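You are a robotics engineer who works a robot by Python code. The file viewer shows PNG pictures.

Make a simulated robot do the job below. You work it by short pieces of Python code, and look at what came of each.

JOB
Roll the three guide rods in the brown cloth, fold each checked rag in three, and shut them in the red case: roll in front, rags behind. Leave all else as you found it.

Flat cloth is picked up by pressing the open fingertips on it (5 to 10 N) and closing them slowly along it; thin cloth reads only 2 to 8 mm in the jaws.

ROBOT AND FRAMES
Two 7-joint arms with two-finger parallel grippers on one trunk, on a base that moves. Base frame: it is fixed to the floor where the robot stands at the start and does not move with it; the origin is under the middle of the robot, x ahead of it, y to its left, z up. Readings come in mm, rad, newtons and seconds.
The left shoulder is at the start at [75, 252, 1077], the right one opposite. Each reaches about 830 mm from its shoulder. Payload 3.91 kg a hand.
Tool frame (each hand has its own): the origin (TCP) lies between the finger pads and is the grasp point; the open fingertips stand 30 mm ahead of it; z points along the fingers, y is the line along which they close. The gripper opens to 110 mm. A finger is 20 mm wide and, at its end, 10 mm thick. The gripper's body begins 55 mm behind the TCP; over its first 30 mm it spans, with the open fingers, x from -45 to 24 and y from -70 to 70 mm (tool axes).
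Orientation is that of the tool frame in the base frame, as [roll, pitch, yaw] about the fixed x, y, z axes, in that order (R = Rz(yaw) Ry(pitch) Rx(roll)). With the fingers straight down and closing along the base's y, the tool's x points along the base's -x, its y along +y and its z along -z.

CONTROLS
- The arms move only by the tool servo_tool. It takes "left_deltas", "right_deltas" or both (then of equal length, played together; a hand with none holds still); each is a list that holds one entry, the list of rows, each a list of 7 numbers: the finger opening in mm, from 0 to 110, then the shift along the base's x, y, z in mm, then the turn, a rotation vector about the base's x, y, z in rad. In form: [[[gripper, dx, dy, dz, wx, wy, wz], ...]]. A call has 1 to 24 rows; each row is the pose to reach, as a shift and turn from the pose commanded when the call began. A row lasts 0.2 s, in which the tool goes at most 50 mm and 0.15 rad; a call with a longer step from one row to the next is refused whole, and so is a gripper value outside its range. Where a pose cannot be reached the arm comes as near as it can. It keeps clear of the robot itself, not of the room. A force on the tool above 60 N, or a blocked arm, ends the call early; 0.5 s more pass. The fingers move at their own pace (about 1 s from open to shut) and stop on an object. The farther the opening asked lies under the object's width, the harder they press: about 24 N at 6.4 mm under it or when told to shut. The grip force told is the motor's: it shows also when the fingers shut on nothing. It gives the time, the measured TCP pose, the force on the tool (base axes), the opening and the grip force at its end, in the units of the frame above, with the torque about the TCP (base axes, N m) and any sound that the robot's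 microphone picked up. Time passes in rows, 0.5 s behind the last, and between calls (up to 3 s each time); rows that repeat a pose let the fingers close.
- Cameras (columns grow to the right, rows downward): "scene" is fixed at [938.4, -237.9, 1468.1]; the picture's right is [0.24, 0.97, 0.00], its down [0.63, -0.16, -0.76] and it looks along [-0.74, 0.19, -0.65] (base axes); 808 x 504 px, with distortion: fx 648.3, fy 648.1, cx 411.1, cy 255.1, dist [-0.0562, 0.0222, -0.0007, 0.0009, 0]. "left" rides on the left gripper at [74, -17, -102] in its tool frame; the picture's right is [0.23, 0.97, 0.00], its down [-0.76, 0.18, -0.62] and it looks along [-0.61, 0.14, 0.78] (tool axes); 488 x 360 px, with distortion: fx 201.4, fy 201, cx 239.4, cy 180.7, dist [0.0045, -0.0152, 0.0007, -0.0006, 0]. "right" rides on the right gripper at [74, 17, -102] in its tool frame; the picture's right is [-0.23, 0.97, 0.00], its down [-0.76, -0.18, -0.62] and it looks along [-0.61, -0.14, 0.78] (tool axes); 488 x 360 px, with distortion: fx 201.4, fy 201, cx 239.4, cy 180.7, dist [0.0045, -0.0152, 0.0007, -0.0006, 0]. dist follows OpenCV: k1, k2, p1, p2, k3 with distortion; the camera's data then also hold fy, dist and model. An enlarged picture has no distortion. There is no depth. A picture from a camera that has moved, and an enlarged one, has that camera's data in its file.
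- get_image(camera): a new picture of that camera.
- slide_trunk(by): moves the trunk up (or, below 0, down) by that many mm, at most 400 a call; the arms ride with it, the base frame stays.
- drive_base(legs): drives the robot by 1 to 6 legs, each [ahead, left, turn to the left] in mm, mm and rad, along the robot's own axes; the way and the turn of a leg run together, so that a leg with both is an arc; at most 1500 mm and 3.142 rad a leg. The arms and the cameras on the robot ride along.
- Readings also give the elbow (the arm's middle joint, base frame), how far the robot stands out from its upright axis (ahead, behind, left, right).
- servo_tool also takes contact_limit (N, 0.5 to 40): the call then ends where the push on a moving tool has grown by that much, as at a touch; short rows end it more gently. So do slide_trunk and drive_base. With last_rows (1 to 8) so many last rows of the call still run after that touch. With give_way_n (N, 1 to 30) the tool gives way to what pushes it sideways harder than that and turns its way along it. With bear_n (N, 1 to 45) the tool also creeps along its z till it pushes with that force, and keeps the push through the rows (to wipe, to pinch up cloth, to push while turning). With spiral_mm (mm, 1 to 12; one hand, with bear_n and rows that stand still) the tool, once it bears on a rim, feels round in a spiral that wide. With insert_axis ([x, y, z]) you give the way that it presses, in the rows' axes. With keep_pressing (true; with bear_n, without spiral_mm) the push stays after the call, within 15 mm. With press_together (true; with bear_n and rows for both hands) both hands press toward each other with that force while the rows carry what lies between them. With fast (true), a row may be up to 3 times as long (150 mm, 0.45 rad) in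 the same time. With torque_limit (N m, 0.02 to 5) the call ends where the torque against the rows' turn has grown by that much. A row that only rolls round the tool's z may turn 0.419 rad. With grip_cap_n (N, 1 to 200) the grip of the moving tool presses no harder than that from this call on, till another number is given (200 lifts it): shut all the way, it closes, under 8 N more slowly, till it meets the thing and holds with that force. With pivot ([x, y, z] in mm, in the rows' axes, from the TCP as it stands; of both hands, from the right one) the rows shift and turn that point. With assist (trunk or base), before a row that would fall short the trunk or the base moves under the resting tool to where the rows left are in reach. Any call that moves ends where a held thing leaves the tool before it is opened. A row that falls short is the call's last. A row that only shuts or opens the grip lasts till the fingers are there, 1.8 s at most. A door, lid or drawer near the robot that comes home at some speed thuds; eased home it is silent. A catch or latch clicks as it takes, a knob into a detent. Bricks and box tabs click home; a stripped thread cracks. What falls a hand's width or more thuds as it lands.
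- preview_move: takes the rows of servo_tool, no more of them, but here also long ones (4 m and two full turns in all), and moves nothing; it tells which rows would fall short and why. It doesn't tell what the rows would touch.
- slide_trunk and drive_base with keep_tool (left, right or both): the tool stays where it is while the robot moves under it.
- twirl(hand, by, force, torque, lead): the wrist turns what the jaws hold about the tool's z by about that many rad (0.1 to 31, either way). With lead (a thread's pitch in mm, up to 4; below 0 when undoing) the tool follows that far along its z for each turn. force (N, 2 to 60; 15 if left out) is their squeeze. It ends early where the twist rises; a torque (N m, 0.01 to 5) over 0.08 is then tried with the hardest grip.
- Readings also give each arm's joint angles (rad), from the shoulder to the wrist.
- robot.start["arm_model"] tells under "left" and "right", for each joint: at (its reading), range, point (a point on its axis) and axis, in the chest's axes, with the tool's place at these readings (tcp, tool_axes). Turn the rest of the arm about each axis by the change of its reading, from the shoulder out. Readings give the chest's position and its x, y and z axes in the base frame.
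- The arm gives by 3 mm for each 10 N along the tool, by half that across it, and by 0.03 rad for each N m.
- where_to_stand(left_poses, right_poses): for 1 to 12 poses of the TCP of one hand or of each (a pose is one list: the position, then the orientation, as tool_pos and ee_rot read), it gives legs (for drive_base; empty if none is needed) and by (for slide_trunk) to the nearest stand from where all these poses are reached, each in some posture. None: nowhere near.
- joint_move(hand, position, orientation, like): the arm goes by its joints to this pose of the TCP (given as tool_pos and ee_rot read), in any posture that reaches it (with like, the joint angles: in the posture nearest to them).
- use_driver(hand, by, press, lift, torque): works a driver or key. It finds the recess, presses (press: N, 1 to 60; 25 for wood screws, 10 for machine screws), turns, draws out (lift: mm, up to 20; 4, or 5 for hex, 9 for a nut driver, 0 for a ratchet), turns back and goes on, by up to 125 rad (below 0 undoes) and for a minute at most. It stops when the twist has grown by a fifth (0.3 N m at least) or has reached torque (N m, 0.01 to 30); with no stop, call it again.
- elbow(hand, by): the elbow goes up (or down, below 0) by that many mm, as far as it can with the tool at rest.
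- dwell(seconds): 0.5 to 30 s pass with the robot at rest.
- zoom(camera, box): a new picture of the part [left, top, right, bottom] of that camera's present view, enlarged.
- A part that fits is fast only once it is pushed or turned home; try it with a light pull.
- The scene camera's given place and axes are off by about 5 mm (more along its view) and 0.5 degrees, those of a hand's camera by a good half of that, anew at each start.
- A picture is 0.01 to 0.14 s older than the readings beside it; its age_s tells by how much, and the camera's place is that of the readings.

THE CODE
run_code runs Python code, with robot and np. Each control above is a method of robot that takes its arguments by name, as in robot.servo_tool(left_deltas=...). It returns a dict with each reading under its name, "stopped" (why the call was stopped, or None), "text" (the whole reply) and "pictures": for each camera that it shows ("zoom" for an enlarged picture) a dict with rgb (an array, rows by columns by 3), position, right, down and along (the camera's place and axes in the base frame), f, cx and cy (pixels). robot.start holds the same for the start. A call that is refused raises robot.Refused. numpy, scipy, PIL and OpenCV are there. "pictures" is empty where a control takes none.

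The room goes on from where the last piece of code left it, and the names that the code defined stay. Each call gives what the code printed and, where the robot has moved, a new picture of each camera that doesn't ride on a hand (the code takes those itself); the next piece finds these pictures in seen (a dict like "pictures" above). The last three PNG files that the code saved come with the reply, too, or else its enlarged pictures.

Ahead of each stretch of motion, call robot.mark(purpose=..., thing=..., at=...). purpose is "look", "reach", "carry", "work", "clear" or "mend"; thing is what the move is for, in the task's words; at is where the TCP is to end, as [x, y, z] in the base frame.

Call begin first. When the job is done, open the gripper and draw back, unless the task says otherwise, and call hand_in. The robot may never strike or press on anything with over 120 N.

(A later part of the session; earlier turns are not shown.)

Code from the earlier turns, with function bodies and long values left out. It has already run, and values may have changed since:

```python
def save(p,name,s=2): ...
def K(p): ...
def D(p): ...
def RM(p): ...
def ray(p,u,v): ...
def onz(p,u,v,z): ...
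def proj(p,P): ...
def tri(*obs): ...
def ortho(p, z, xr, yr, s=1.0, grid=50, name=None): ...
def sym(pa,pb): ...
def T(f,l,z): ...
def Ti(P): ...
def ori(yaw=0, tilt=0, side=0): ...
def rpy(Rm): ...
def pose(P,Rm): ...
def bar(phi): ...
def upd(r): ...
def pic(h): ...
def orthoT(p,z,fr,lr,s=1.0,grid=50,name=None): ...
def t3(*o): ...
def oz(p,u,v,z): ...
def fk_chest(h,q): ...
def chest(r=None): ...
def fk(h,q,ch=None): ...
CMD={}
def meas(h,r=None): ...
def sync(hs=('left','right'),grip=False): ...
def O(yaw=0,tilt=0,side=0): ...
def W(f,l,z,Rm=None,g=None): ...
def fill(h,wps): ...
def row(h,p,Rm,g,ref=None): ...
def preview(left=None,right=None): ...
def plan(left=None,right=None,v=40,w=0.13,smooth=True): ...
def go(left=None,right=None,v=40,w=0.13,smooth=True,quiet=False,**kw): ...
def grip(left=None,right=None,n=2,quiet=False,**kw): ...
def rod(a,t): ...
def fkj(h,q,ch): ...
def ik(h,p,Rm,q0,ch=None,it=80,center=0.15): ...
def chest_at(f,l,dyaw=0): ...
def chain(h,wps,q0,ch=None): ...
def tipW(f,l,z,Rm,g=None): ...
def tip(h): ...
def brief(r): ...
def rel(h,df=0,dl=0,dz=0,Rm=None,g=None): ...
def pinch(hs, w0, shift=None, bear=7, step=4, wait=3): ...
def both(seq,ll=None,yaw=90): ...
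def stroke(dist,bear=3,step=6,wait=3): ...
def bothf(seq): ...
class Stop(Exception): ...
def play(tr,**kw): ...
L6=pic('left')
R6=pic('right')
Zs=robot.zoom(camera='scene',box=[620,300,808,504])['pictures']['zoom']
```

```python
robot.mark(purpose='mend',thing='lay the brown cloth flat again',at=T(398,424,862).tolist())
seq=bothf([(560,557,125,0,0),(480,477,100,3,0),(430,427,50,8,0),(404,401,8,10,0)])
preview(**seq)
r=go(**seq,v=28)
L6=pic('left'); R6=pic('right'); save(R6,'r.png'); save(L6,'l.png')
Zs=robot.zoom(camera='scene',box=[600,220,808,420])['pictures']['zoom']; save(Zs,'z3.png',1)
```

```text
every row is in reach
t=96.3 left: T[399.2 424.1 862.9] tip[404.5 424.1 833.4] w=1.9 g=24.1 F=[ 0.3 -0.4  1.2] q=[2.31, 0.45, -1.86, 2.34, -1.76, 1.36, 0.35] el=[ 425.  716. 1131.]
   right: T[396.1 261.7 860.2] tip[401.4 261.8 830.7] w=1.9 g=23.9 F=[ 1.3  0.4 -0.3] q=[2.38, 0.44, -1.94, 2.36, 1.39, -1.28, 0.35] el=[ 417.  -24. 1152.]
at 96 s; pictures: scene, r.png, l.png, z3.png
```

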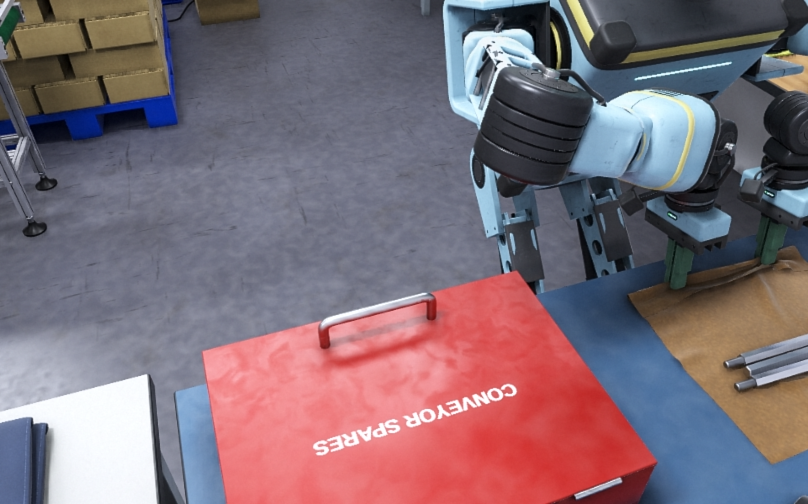

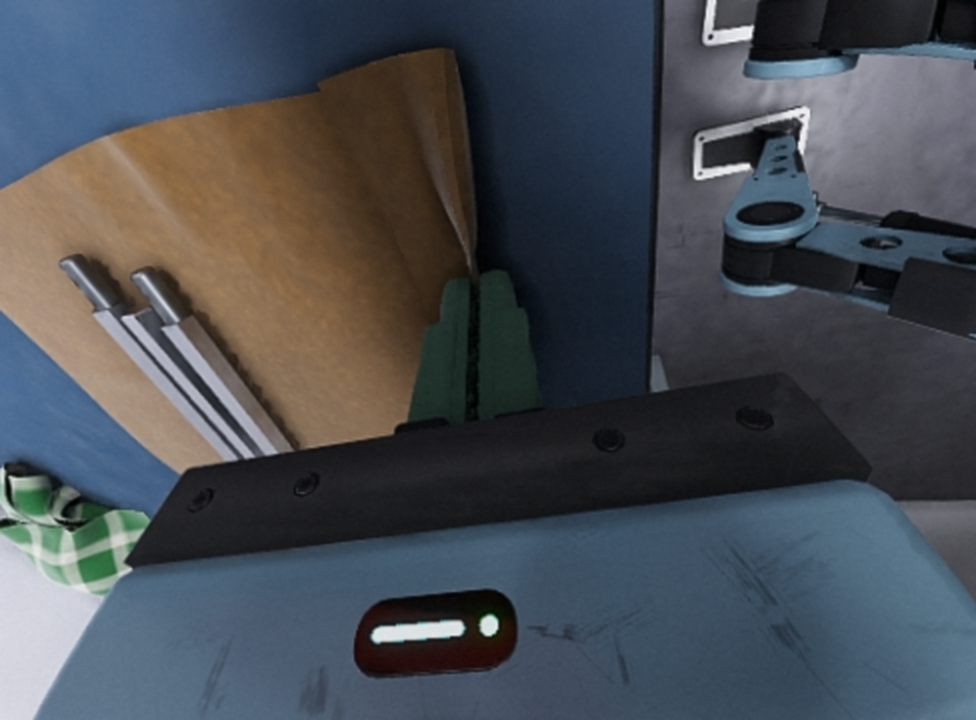

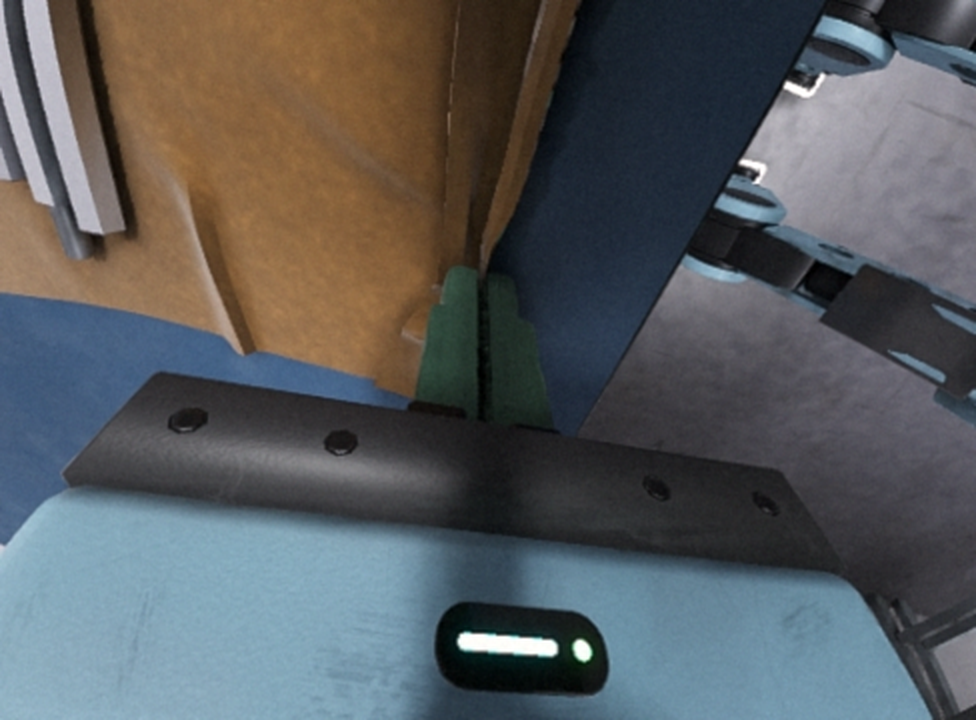

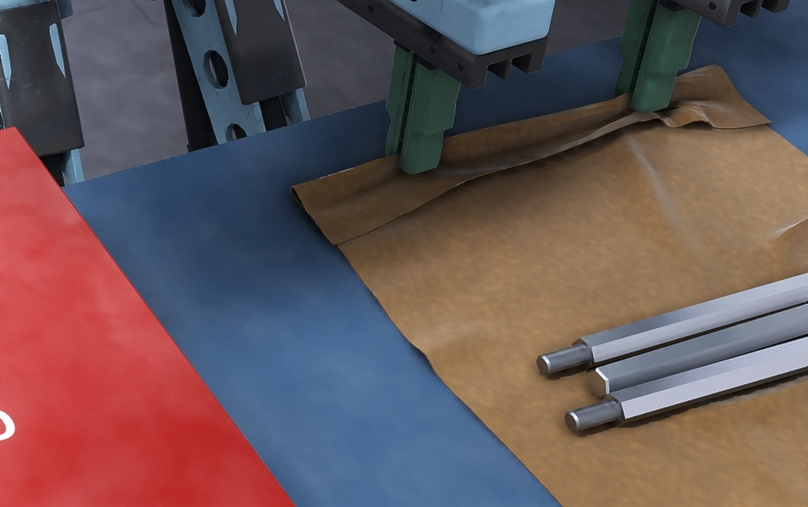

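```python
robot.mark(purpose='reach',thing='far edge of the brown cloth',at=T(655,438,880).tolist())
r=grip(left=26,right=26,n=1,quiet=True)
LL={'left':436,'right':250}
a=both([(400,35,10,28)],{'left':424,'right':262}); b=both([(520,62,4,28),(654,28,0,28)])
seq={h:a[h]+b[h] for h in a}; preview(**seq)
r=go(**seq,v=40)
L6=pic('left'); R6=pic('right')
orthoT(R6,822.6,(520,740),(150,380),3,name='o1.png');orthoT(L6,825.3,(520,740),(320,570),3,name='o2.png');
```

```text
every row is in reach
t=99.8 left: T[656.4 435.7 882. ] tip[656.5 435.7 852. ] w=28.9 g=0.1 F=[-0.1  0.   0.2] q=[2.22, 0.27, -1.77, 1.2, -1.42, 1.44, -0.66] el=[ 444.  659. 1106.]
   right: T[654.7 249.7 879.9] tip[654.9 249.6 849.9] w=28.9 g=0.0 F=[-0.1  0.2  0.1] q=[2.26, 0.26, -1.86, 1.2, 1.79, -1.39, -0.68] el=[ 439.   34. 1118.]
at 100 s; pictures: scene, o1.png, o2.png
```

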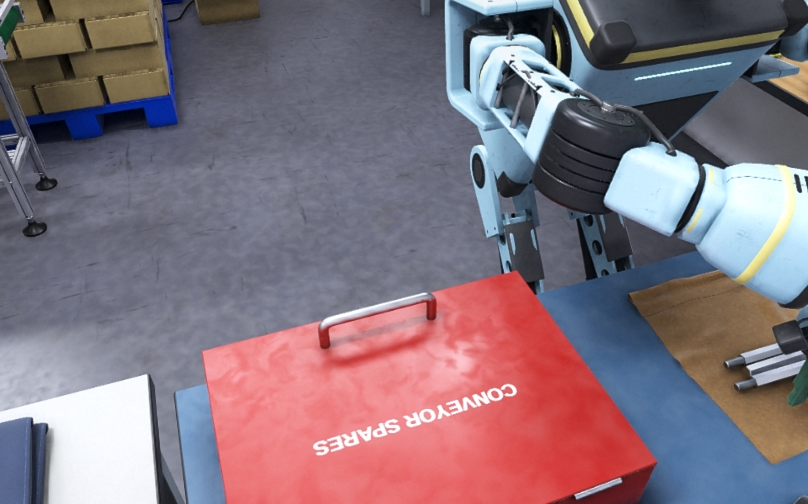

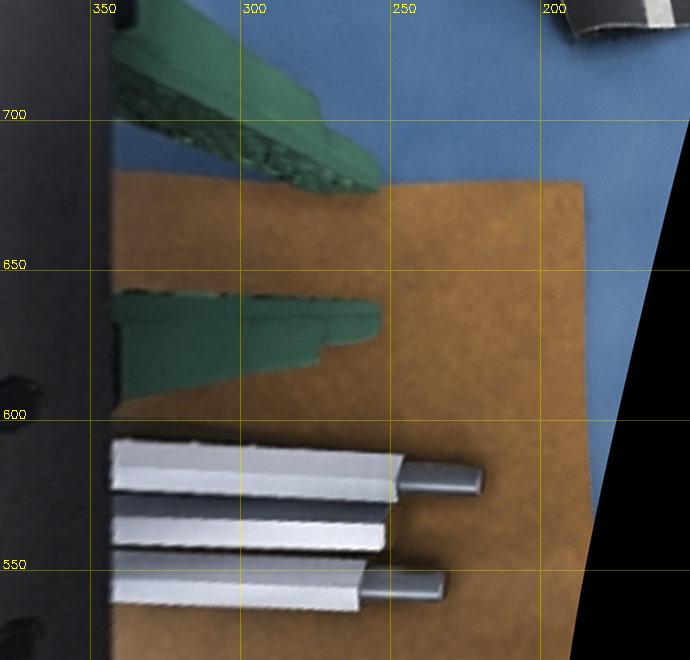

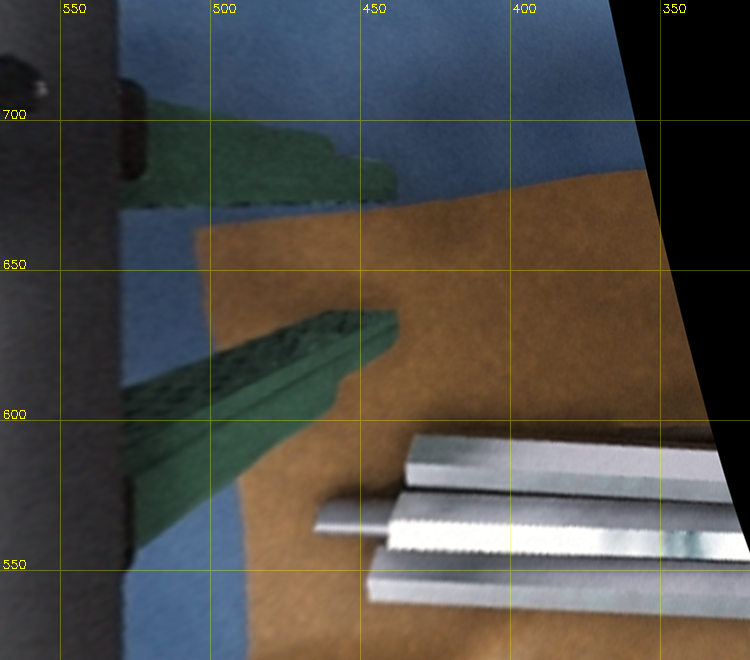

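```python
sync()
r=go(**bothf([(651,658,2,0,28)]),v=20,quiet=True)
robot.mark(purpose='work',thing='lay the inner end of the brown cloth over the rods',at=T(535,436,872).tolist())
r=pinch(['left','right'],28,{'left':(-0.5,0,0),'right':(-0.5,0,0)})
assert min(r['left_width'],r['right_width'])>0.8
r=go(**bothf([(632,638,18,0,0),(610,612,36,12,0),(580,579,37,26,0),(559,557,25,35,0)]),v=14,w=0.09)
Zb=robot.zoom(camera='right',box=[130,0,370,175])['pictures']['zoom']; save(Zb,'z2.png',2)
Za=robot.zoom(camera='left',box=[110,0,370,200])['pictures']['zoom']; save(Za,'z1.png',2)
Zs=robot.zoom(camera='scene',box=[620,300,808,440])['pictures']['zoom']; save(Zs,'z3.png',1)
```

```text
t=103.5 left: T[638.1 435.4 856.7] tip[638.2 435.5 826.7] w=1.9 g=23.5 F=[ 1.4 -0.2  7.1] q=[2.18, 0.3, -1.79, 1.29, -1.45, 1.4, -0.6] el=[ 443.  669. 1095.]
   right: T[645.1 250.5 852.8] tip[645.2 250.6 822.8] w=1.6 g=24.1 F=[ 1.6 -0.1  6.5] q=[2.22, 0.28, -1.86, 1.24, 1.75, -1.35, -0.65] el=[ 439.   28. 1103.]
t=105.9 left: T[541.  437.1 871.6] tip[558.1 437.2 847. ] w=1.9 g=24.1 F=[ 0.1 -0.2  0.6] q=[2.3, 0.49, -1.94, 2.14, -2.21, 1.34, 0.24] el=[ 421.  729. 1126.]
   right: T[538.4 249.6 868.5] tip[555.5 249.5 843.9] w=1.6 g=24.1 F=[-0.3 -0.4  2.5] q=[2.37, 0.47, -2.03, 2.15, 0.94, -1.27, 0.28] el=[ 415.  -34. 1145.]
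at 107 s; pictures: scene, z2.png, z1.png, z3.png
```

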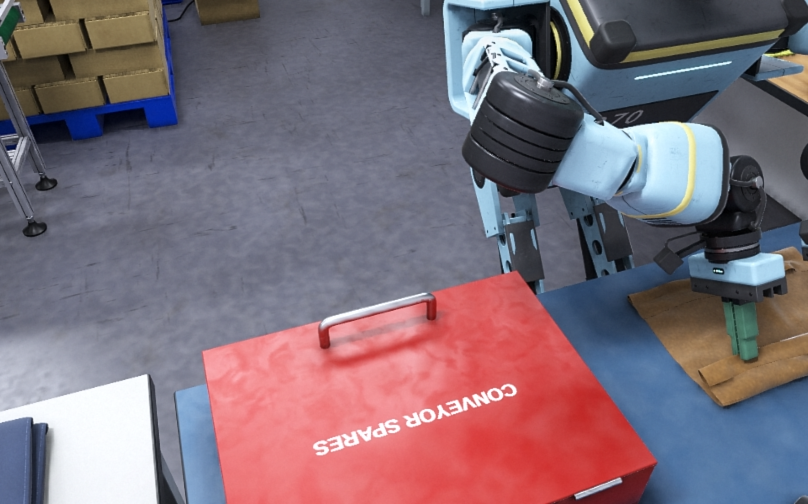

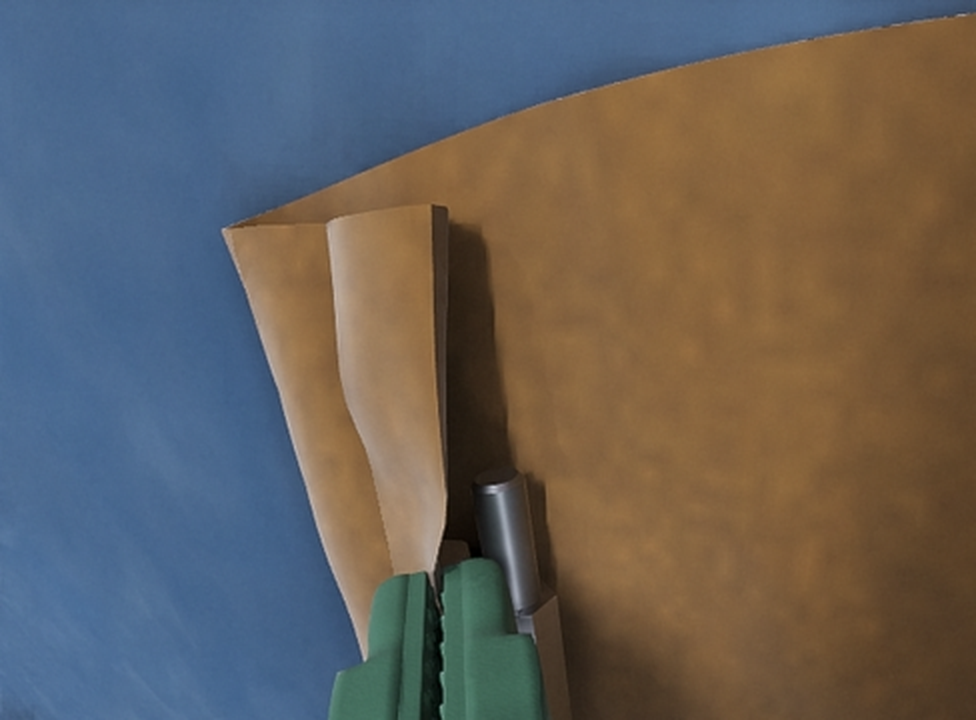

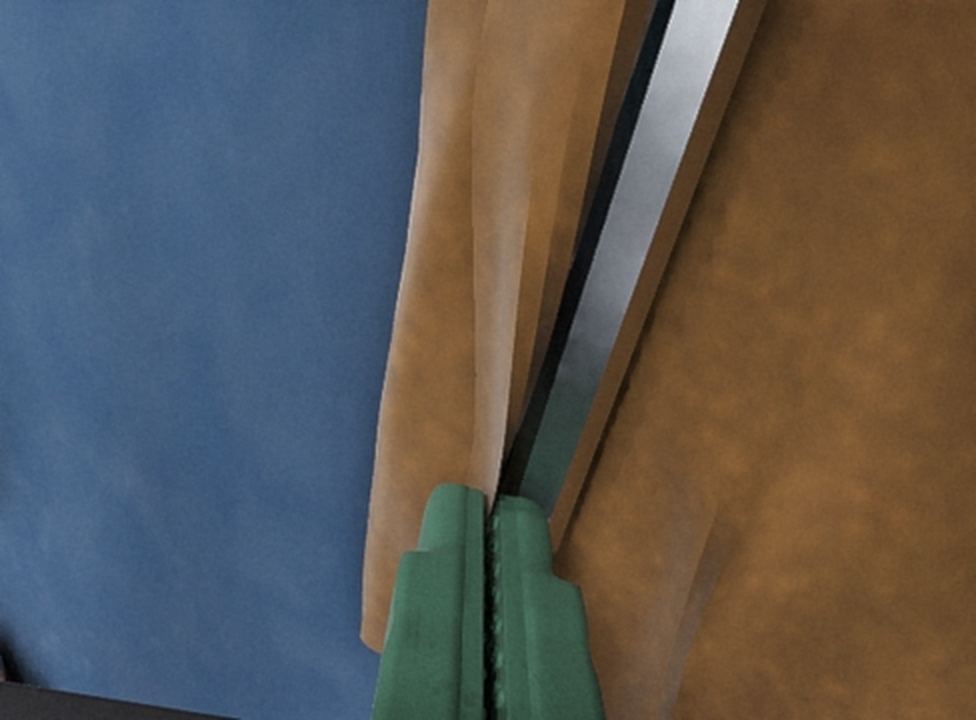

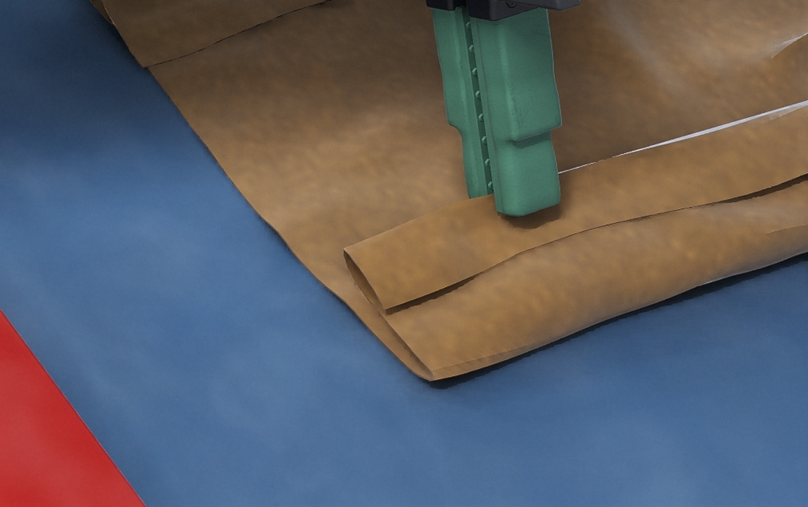

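```python
sync()
robot.mark(purpose='reach',thing='near edge of the brown cloth',at=T(408,436,885).tolist())
r=go(**bothf([(553,551,28,35,0)]),v=10,quiet=True)
r=grip(left=16,right=16,n=1,quiet=True)
seq=bothf([(530,528,25,33,20),(500,498,32,22,28),(410,408,32,0,32)])
r=go(**seq,v=30)
L6=pic('left'); R6=pic('right')
orthoT(R6,826,(340,640),(150,380),3,name='o1.png');orthoT(L6,829,(340,640),(320,570),3,name='o2.png');
Zs=robot.zoom(camera='scene',box=[600,220,808,420])['pictures']['zoom']; save(Zs,'z3.png',1)
```

```text
t=110.1 left: T[410.6 435.9 887.3] tip[410.6 435.8 857.3] w=31.9 g=0.1 F=[-0.2  0.   0.3] q=[2.31, 0.53, -1.78, 2.23, -1.5, 1.38, 0.11] el=[ 415.  739. 1133.]
   right: T[408.4 249.8 884.2] tip[408.4 249.8 854.2] w=31.6 g=0.1 F=[ 0.1  0.2 -0.2] q=[2.4, 0.52, -1.87, 2.24, 1.66, -1.3, 0.09] el=[ 405.  -48. 1155.]
at 110 s; pictures: scene, o1.png, o2.png, z3.png
```

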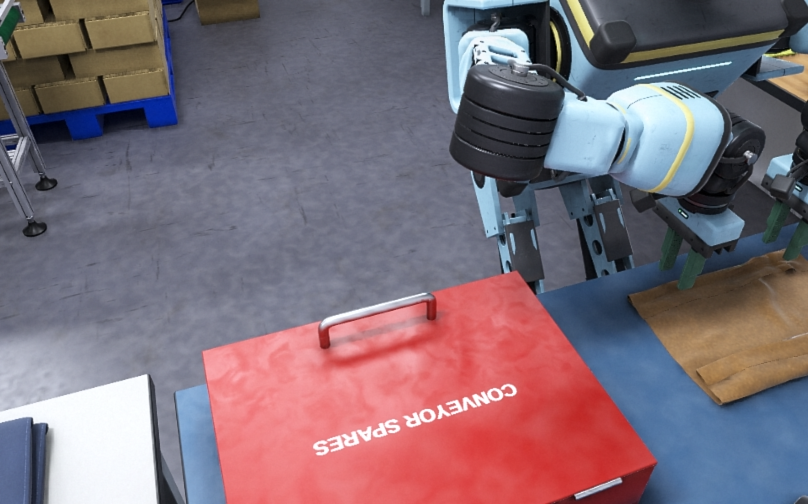

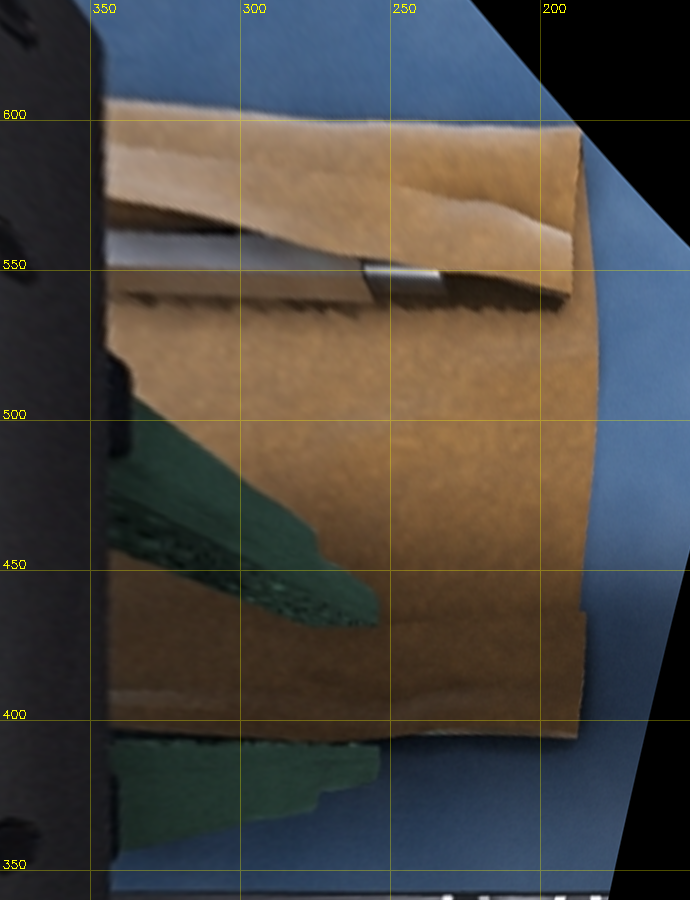

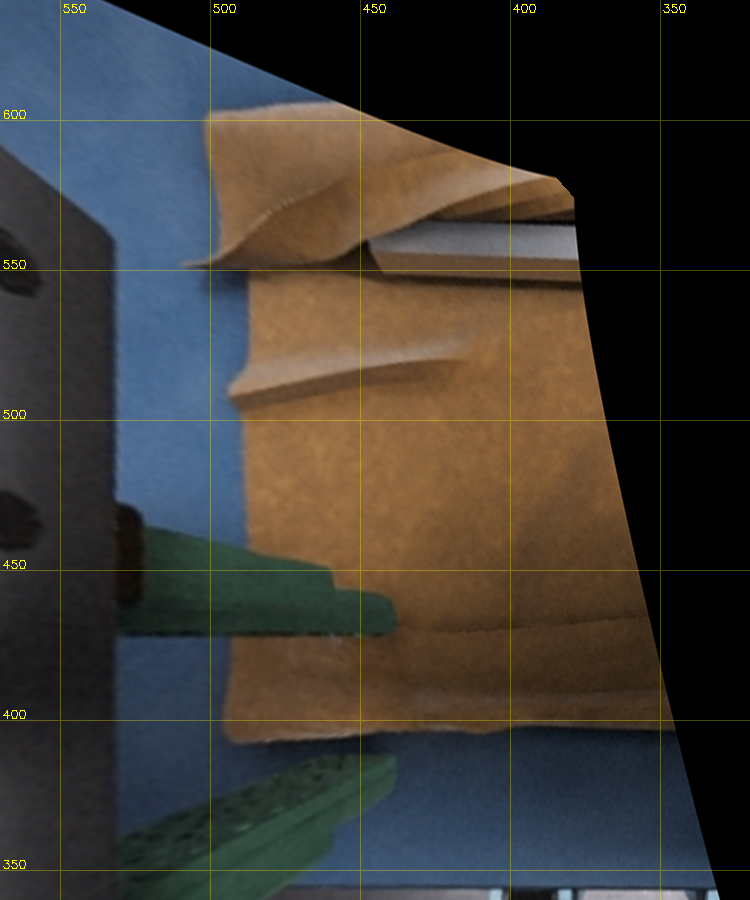

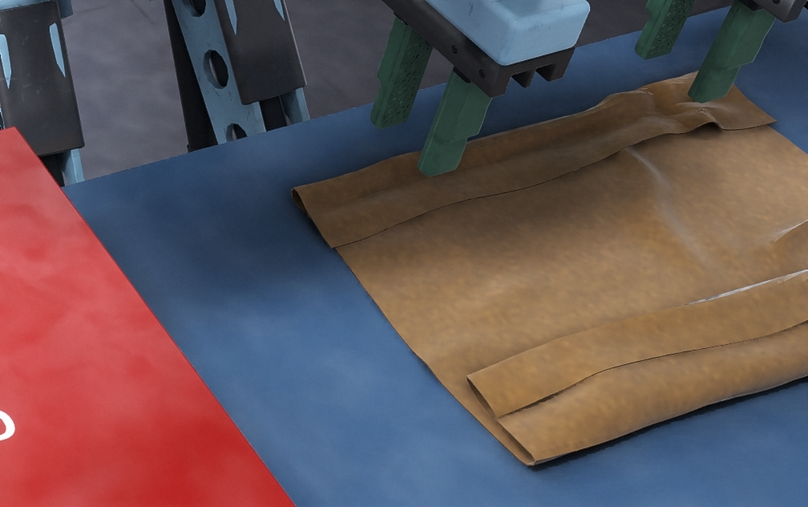

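```python
sync()
robot.mark(purpose='work',thing='smooth the inner end of the brown cloth over the rods',at=T(505,436,873).tolist())
r=go(**bothf([(520,518,42,0,32),(598,596,36,0,32),(600,597,19,0,32)]),v=35,quiet=True)
r=go(**bothf([(560,557,18,0,32),(510,507,18,0,32),(470,467,24,0,32),(408,406,26,0,32)]),v=16)
L6=pic('left'); R6=pic('right')
orthoT(R6,826,(340,640),(150,380),3,name='o1.png');orthoT(L6,829,(340,640),(320,570),3,name='o2.png');
Zs=robot.zoom(camera='scene',box=[600,220,808,420])['pictures']['zoom']; save(Zs,'z3.png',1)
```

```text
t=114.8 left: T[408.  436.1 881. ] tip[408.1 436.1 851. ] w=31.9 g=0.0 F=[-0.1  0.3  0.3] q=[2.3, 0.53, -1.79, 2.24, -1.52, 1.38, 0.13] el=[ 416.  739. 1129.]
   right: T[405.5 250.5 878.6] tip[405.6 250.5 848.6] w=31.6 g=0.2 F=[-0.1  0.3 -0.4] q=[2.39, 0.52, -1.88, 2.25, 1.64, -1.29, 0.11] el=[ 407.  -46. 1152.]
at 115 s; pictures: scene, o1.png, o2.png, z3.png
```

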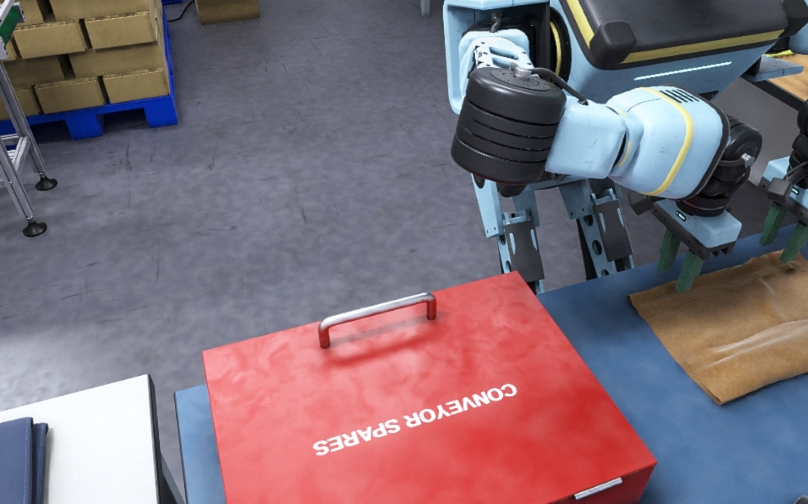

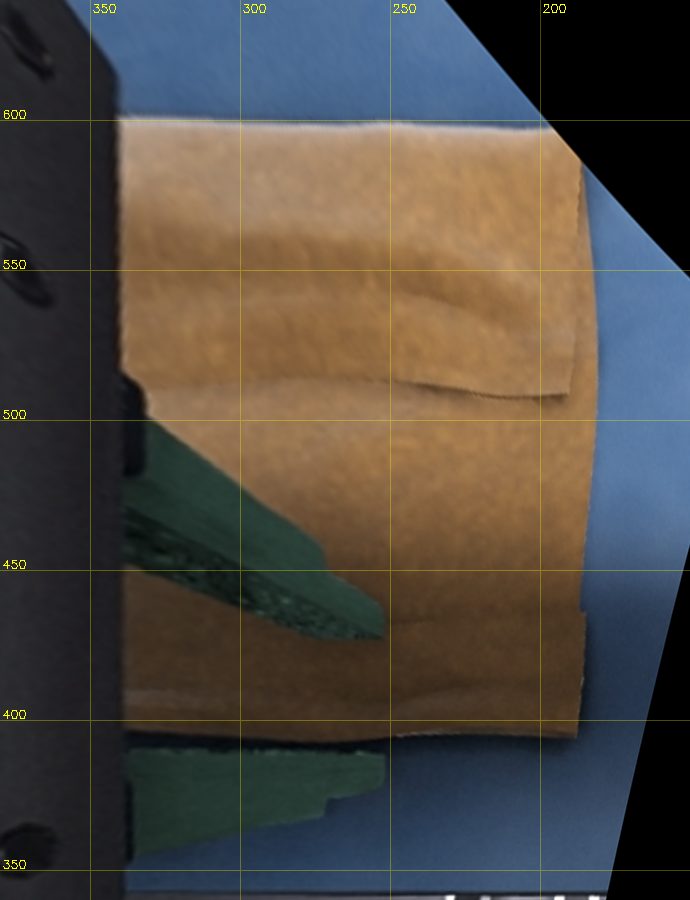

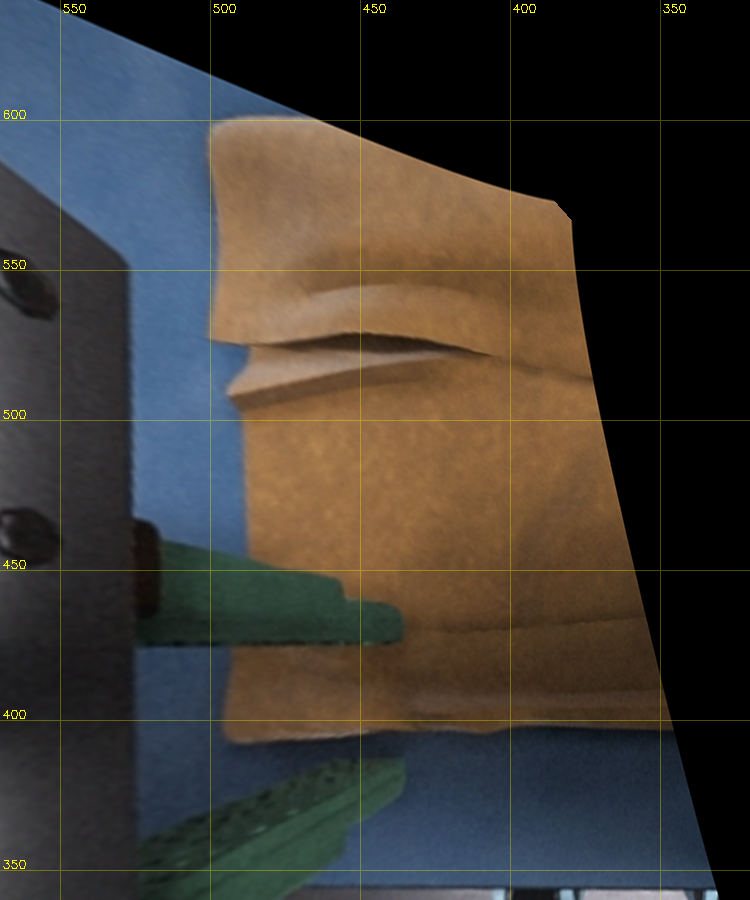

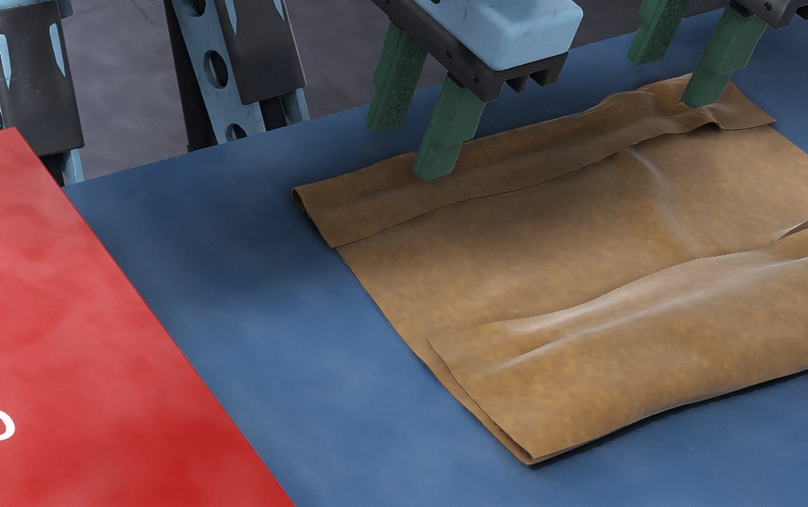

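```python
sync()
r=go(**bothf([(406,404,3,0,24)]),v=15,quiet=True)
robot.mark(purpose='work',thing='wrap the brown cloth over the rods',at=T(670,436,885).tolist())
r=pinch(['left','right'],24,{'left':(0.5,0,0),'right':(0.5,0,0)},bear=6)
assert min(r['left_width'],r['right_width'])>0.8
seq=bothf([(425,423,35,0,0),(480,478,95,0,0),(550,548,112,0,0),(615,613,82,0,0),(655,653,35,0,0)])
r=go(**seq,v=26)
L6=pic('left'); R6=pic('right'); save(R6,'r.png'); save(L6,'l.png')
Zs=robot.zoom(camera='scene',box=[620,320,808,480])['pictures']['zoom']; save(Zs,'z3.png',1)
```

```text
t=117.6 left: T[416.3 435.3 855.6] tip[416.1 435.2 825.6] w=7.0 g=10.1 F=[-1.1 -0.2  5.3] q=[2.24, 0.52, -1.82, 2.2, -1.58, 1.35, 0.1] el=[ 419.  738. 1111.]
   right: T[414.3 250.  852.6] tip[414.3 250.1 822.6] w=5.9 g=4.7 F=[-1.4  0.1  8.3] q=[2.33, 0.51, -1.92, 2.21, 1.58, -1.27, 0.09] el=[ 411.  -46. 1133.]
t=120.8 left: T[655.5 436.8 887.4] tip[655.4 436.8 857.4] w=6.5 g=8.5 F=[-0.3 -0.1  0.1] q=[2.2, 0.28, -1.74, 1.19, -1.44, 1.47, -0.66] el=[ 444.  660. 1105.]
   right: T[653.7 249.6 884.9] tip[653.5 249.5 854.9] w=1.9 g=24.0 F=[ 0.1 -0.  -0.3] q=[2.24, 0.27, -1.81, 1.19, 1.77, -1.43, -0.69] el=[ 440.   33. 1114.]
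at 121 s; pictures: scene, r.png, l.png, z3.png
```

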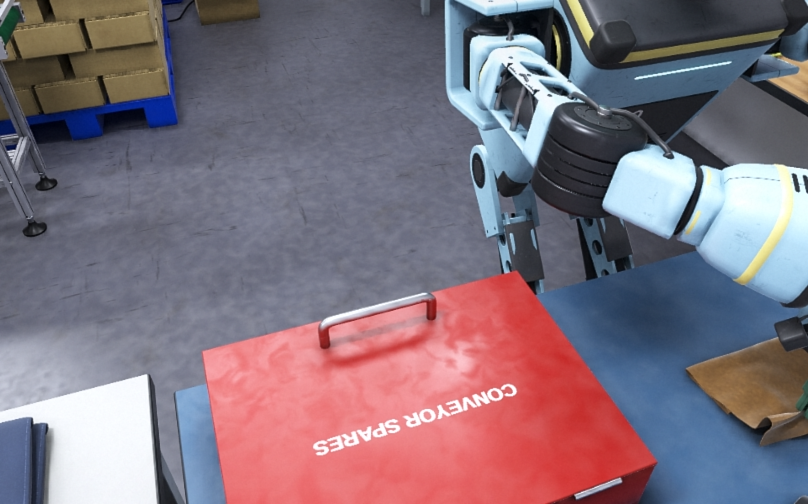

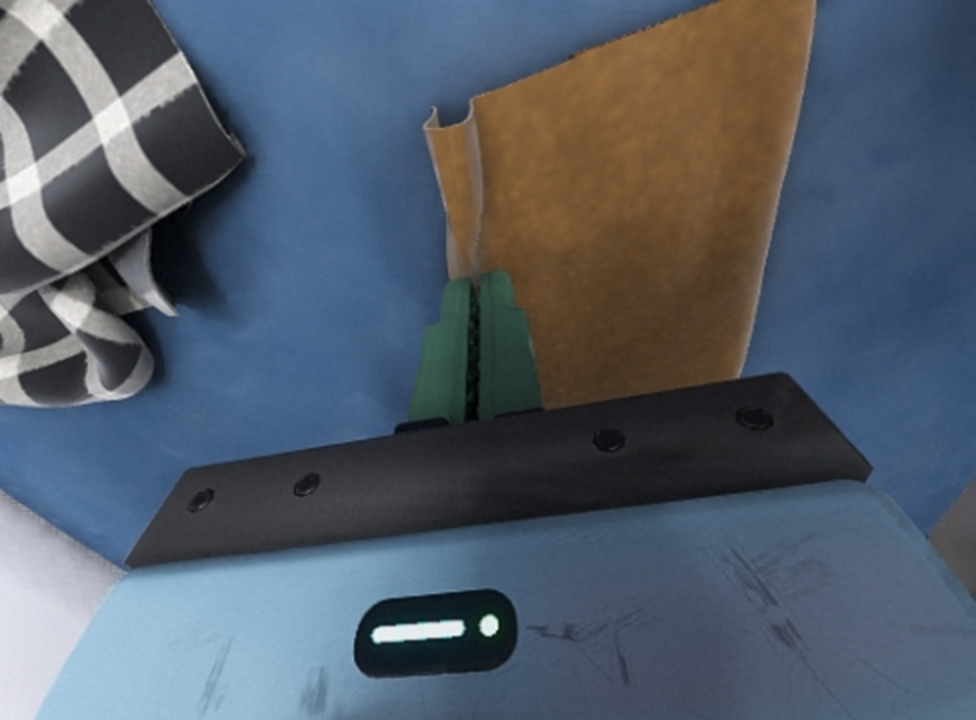

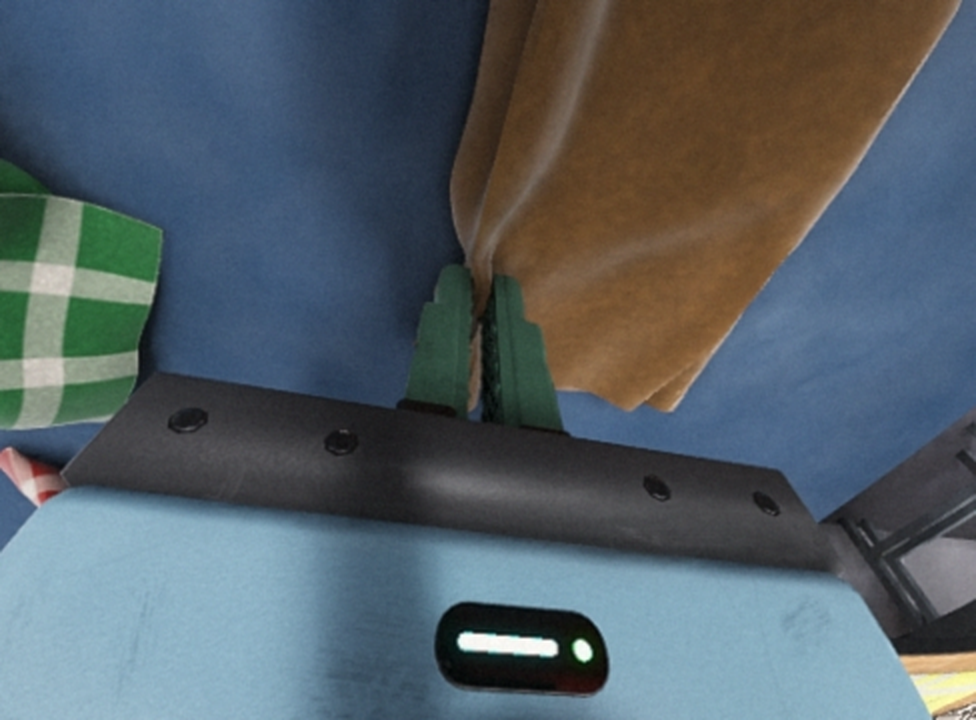

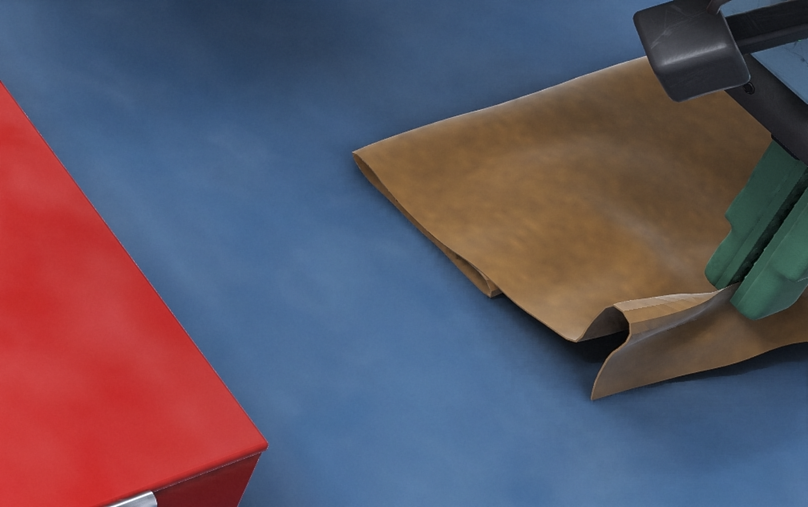

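```python
print('fold R',[oz(R6,u/2,v/2,831) for u,v in ((813,20),(778,200),(742,370))])
print('fold L',[oz(L6,u/2,v/2,834) for u,v in ((950,20),(800,245),(675,408))])
print('scene',oz(Zs,354,153,829),oz(Zs,640,58,838),'front fold',oz(Zs,490,295,826),'corner',oz(Zs,592,399,825))
```

```text
fold R [array([535.6, 191.9, 831. ]), array([535.9, 247.3, 831. ]), array([535.3, 333.6, 831. ])]
fold L [array([532.1, 317.9, 834. ]), array([530.7, 396. , 834. ]), array([531.1, 491.9, 834. ])]
scene [534.8 175.  829. ] [539.2 314.8 838. ] front fold [608.7 181.3 826. ] corner [658.  185.5 825. ]
at 121 s; pictures: none, as the robot has not moved
```

```python
r=go(**bothf([(664,662,22,0,0),(668,665,8,0,0)]),v=10,quiet=True)
robot.mark(purpose='reach',thing='bundle of rods in the brown cloth',at=T(569,424,885).tolist())
r=grip(left=24,right=24,n=1,quiet=True)
a=bothf([(672,669,36,0,40)]); LL={'left':424,'right':264}; b=bothf([(620,617,48,0,84),(571,568,32,0,84)])
r=go(**{h:a[h]+b[h] for h in a},v=30)
L6=pic('left'); R6=pic('right')
orthoT(R6,834,(480,760),(150,380),3,name='o1.png');orthoT(L6,837,(480,760),(320,570),3,name='o2.png');
Zs=robot.zoom(camera='scene',box=[620,320,808,504])['pictures']['zoom']; save(Zs,'z3.png',1)
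```

```text
t=124.6 left: T[571.5 425.3 885.2] tip[571.6 425.3 855.2] w=83.7 g=0.1 F=[-0.4  0.   0.7] q=[2.24, 0.4, -1.76, 1.61, -1.46, 1.43, -0.37] el=[ 433.  698. 1115.]
   right: T[568.5 263.6 882.2] tip[568.4 263.5 852.2] w=83.7 g=0.0 F=[-0.   0.5  0.1] q=[2.3, 0.38, -1.84, 1.61, 1.74, -1.37, -0.39] el=[ 428.   -4. 1131.]
at 125 s; pictures: scene, o1.png, o2.png, z3.png
```

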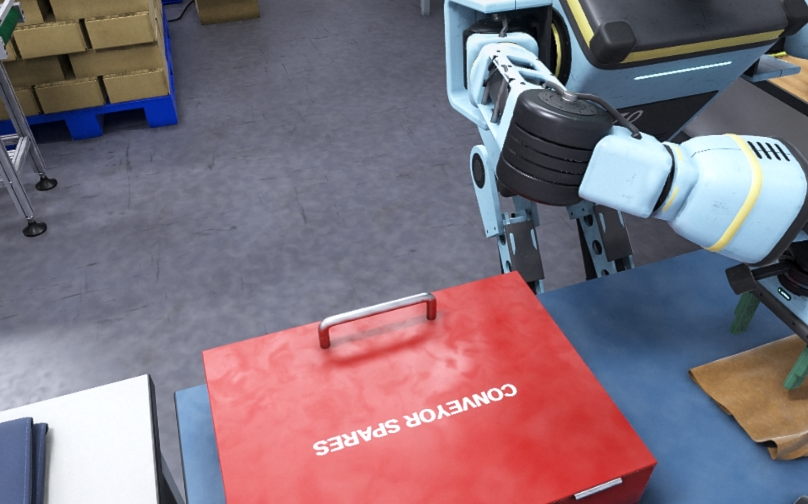

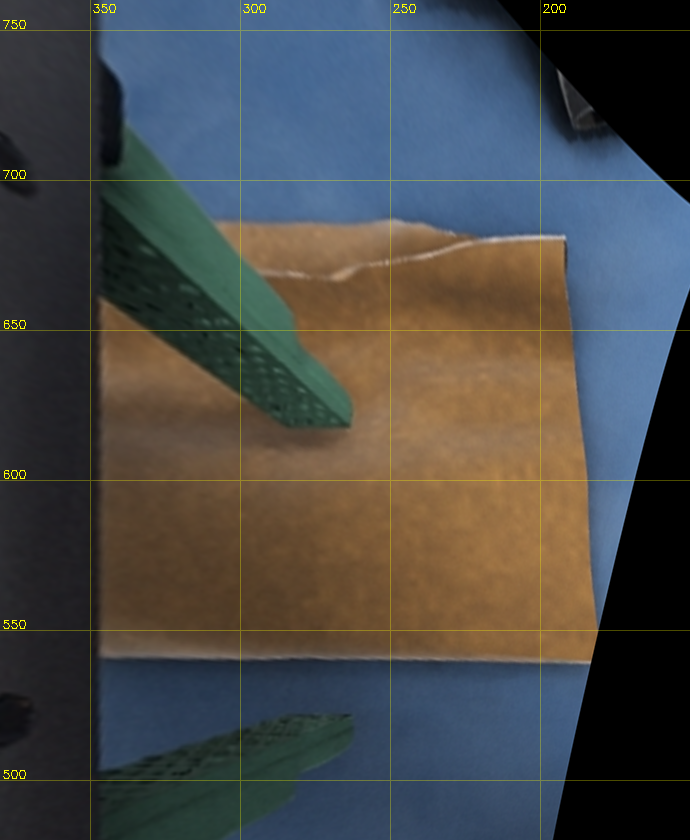

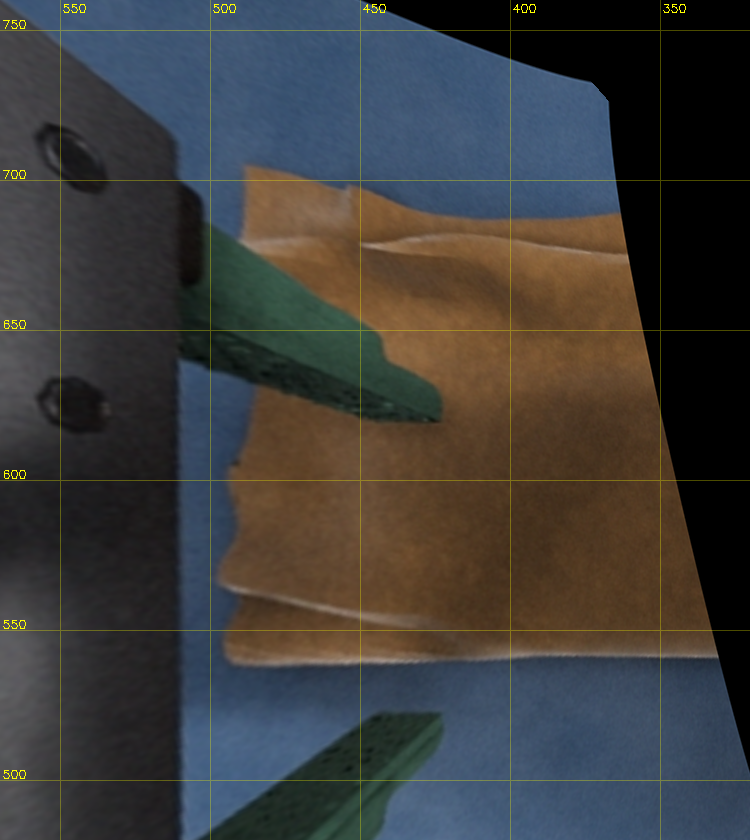

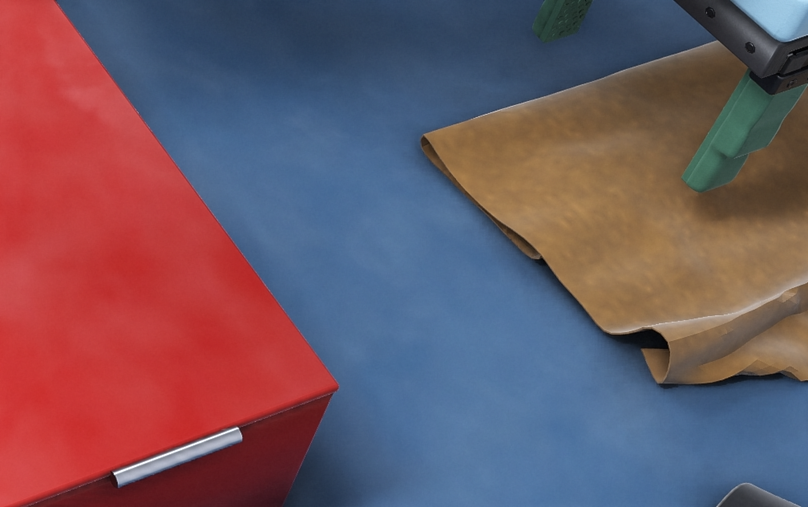

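```python
sync()
r=go(**bothf([(572,570,18,0,78),(572,570,1.8,0,78)]),v=14,quiet=True)
robot.mark(purpose='work',thing='lift the bundle to wind the cloth under it',at=T(570,424,864).tolist())
tr={h:[(CMD[h][0],CMD[h][1],g) for g in (68,58,0,0,0)] for h in ('left','right')}
r=play(tr,grip_cap_n=10); brief(r)
Zb=robot.zoom(camera='right',box=[130,0,370,175])['pictures']['zoom']; save(Zb,'z2.png',2)
Zs=robot.zoom(camera='scene',box=[620,320,808,470])['pictures']['zoom']; save(Zs,'z3.png',1)
```

```text
t=128.5 left: T[571.3 423.1 857.1] tip[571.  423.3 827.1] w=50.5 g=8.3 F=[-2.1  0.8  0.3] q=[2.19, 0.38, -1.78, 1.59, -1.49, 1.4, -0.37] el=[ 437.  694. 1100.]
   right: T[569.7 264.2 854.8] tip[569.8 264.4 824.8] w=50.5 g=10.1 F=[ 0.3 -0.2  2.1] q=[2.25, 0.38, -1.86, 1.61, 1.69, -1.32, -0.38] el=[ 430.   -3. 1115.]
at 129 s; pictures: scene, z2.png, z3.png
```

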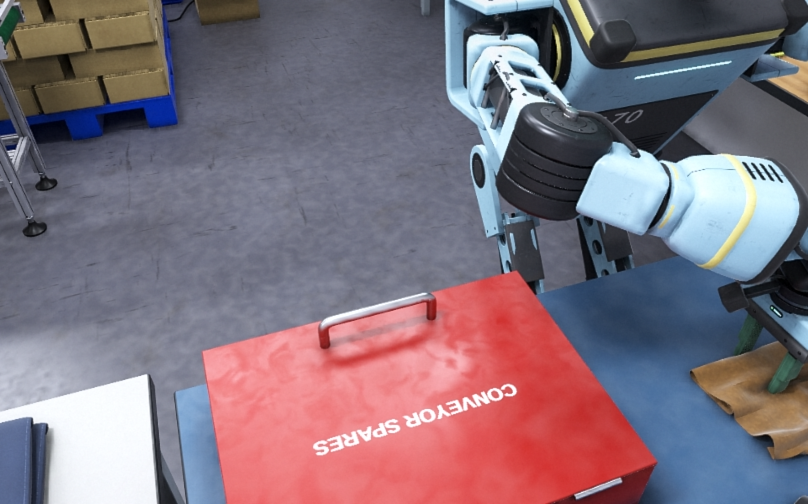

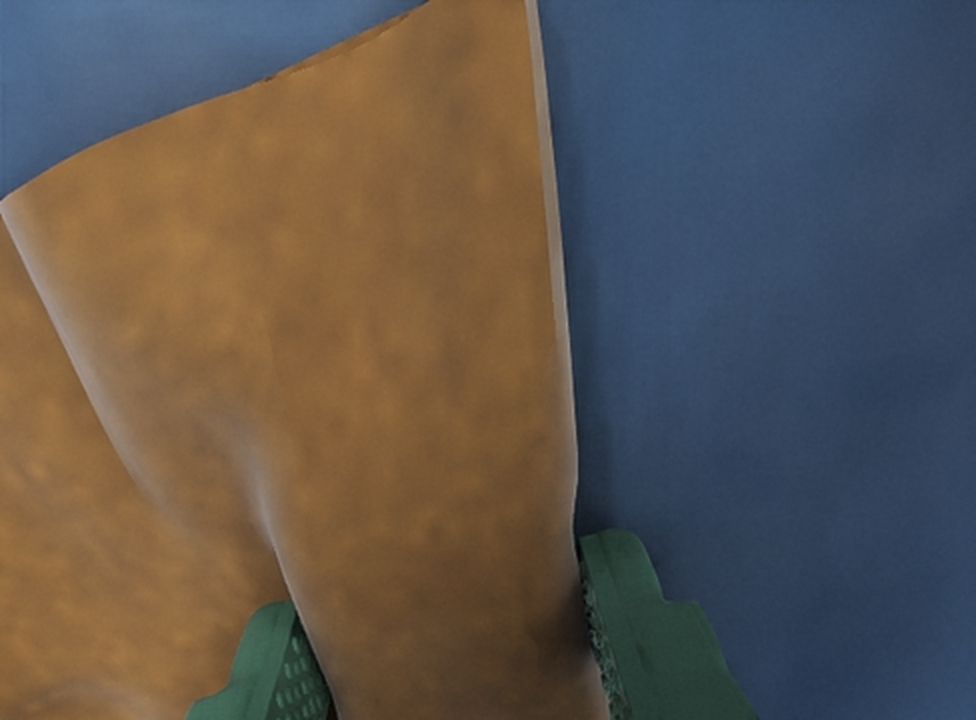

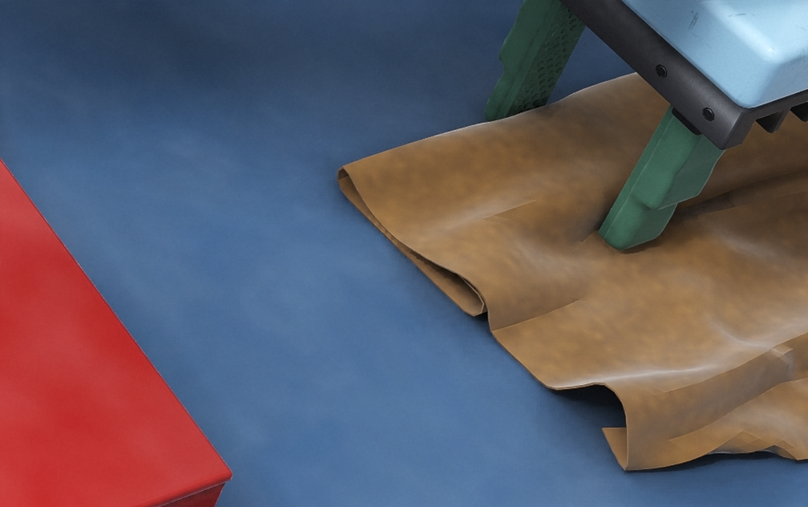

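```python
try:
    r=go(left=[rel('left',0,0,8)],right=[rel('right',0,0,7.5)],v=1.3)
except Stop as e: print(e)
Zs=robot.zoom(camera='scene',box=[620,320,808,470])['pictures']['zoom']; save(Zs,'z3.png',1)
```

```text
t=130.5 left: T[571.4 423.2 865.1] tip[571.1 423.1 835.1] w=49.7 g=9.1 F=[-1.3  0.3 -0.5] q=[2.2, 0.39, -1.77, 1.59, -1.48, 1.41, -0.37] el=[ 436.  695. 1103.]
   right: T[570.8 263.9 862. ] tip[570.7 264.2 832. ] w=49.4 g=8.8 F=[0.6 0.1 0.8] q=[2.26, 0.38, -1.85, 1.6, 1.7, -1.34, -0.39] el=[ 430.   -4. 1117.]
at 131 s; pictures: scene, z3.png
```

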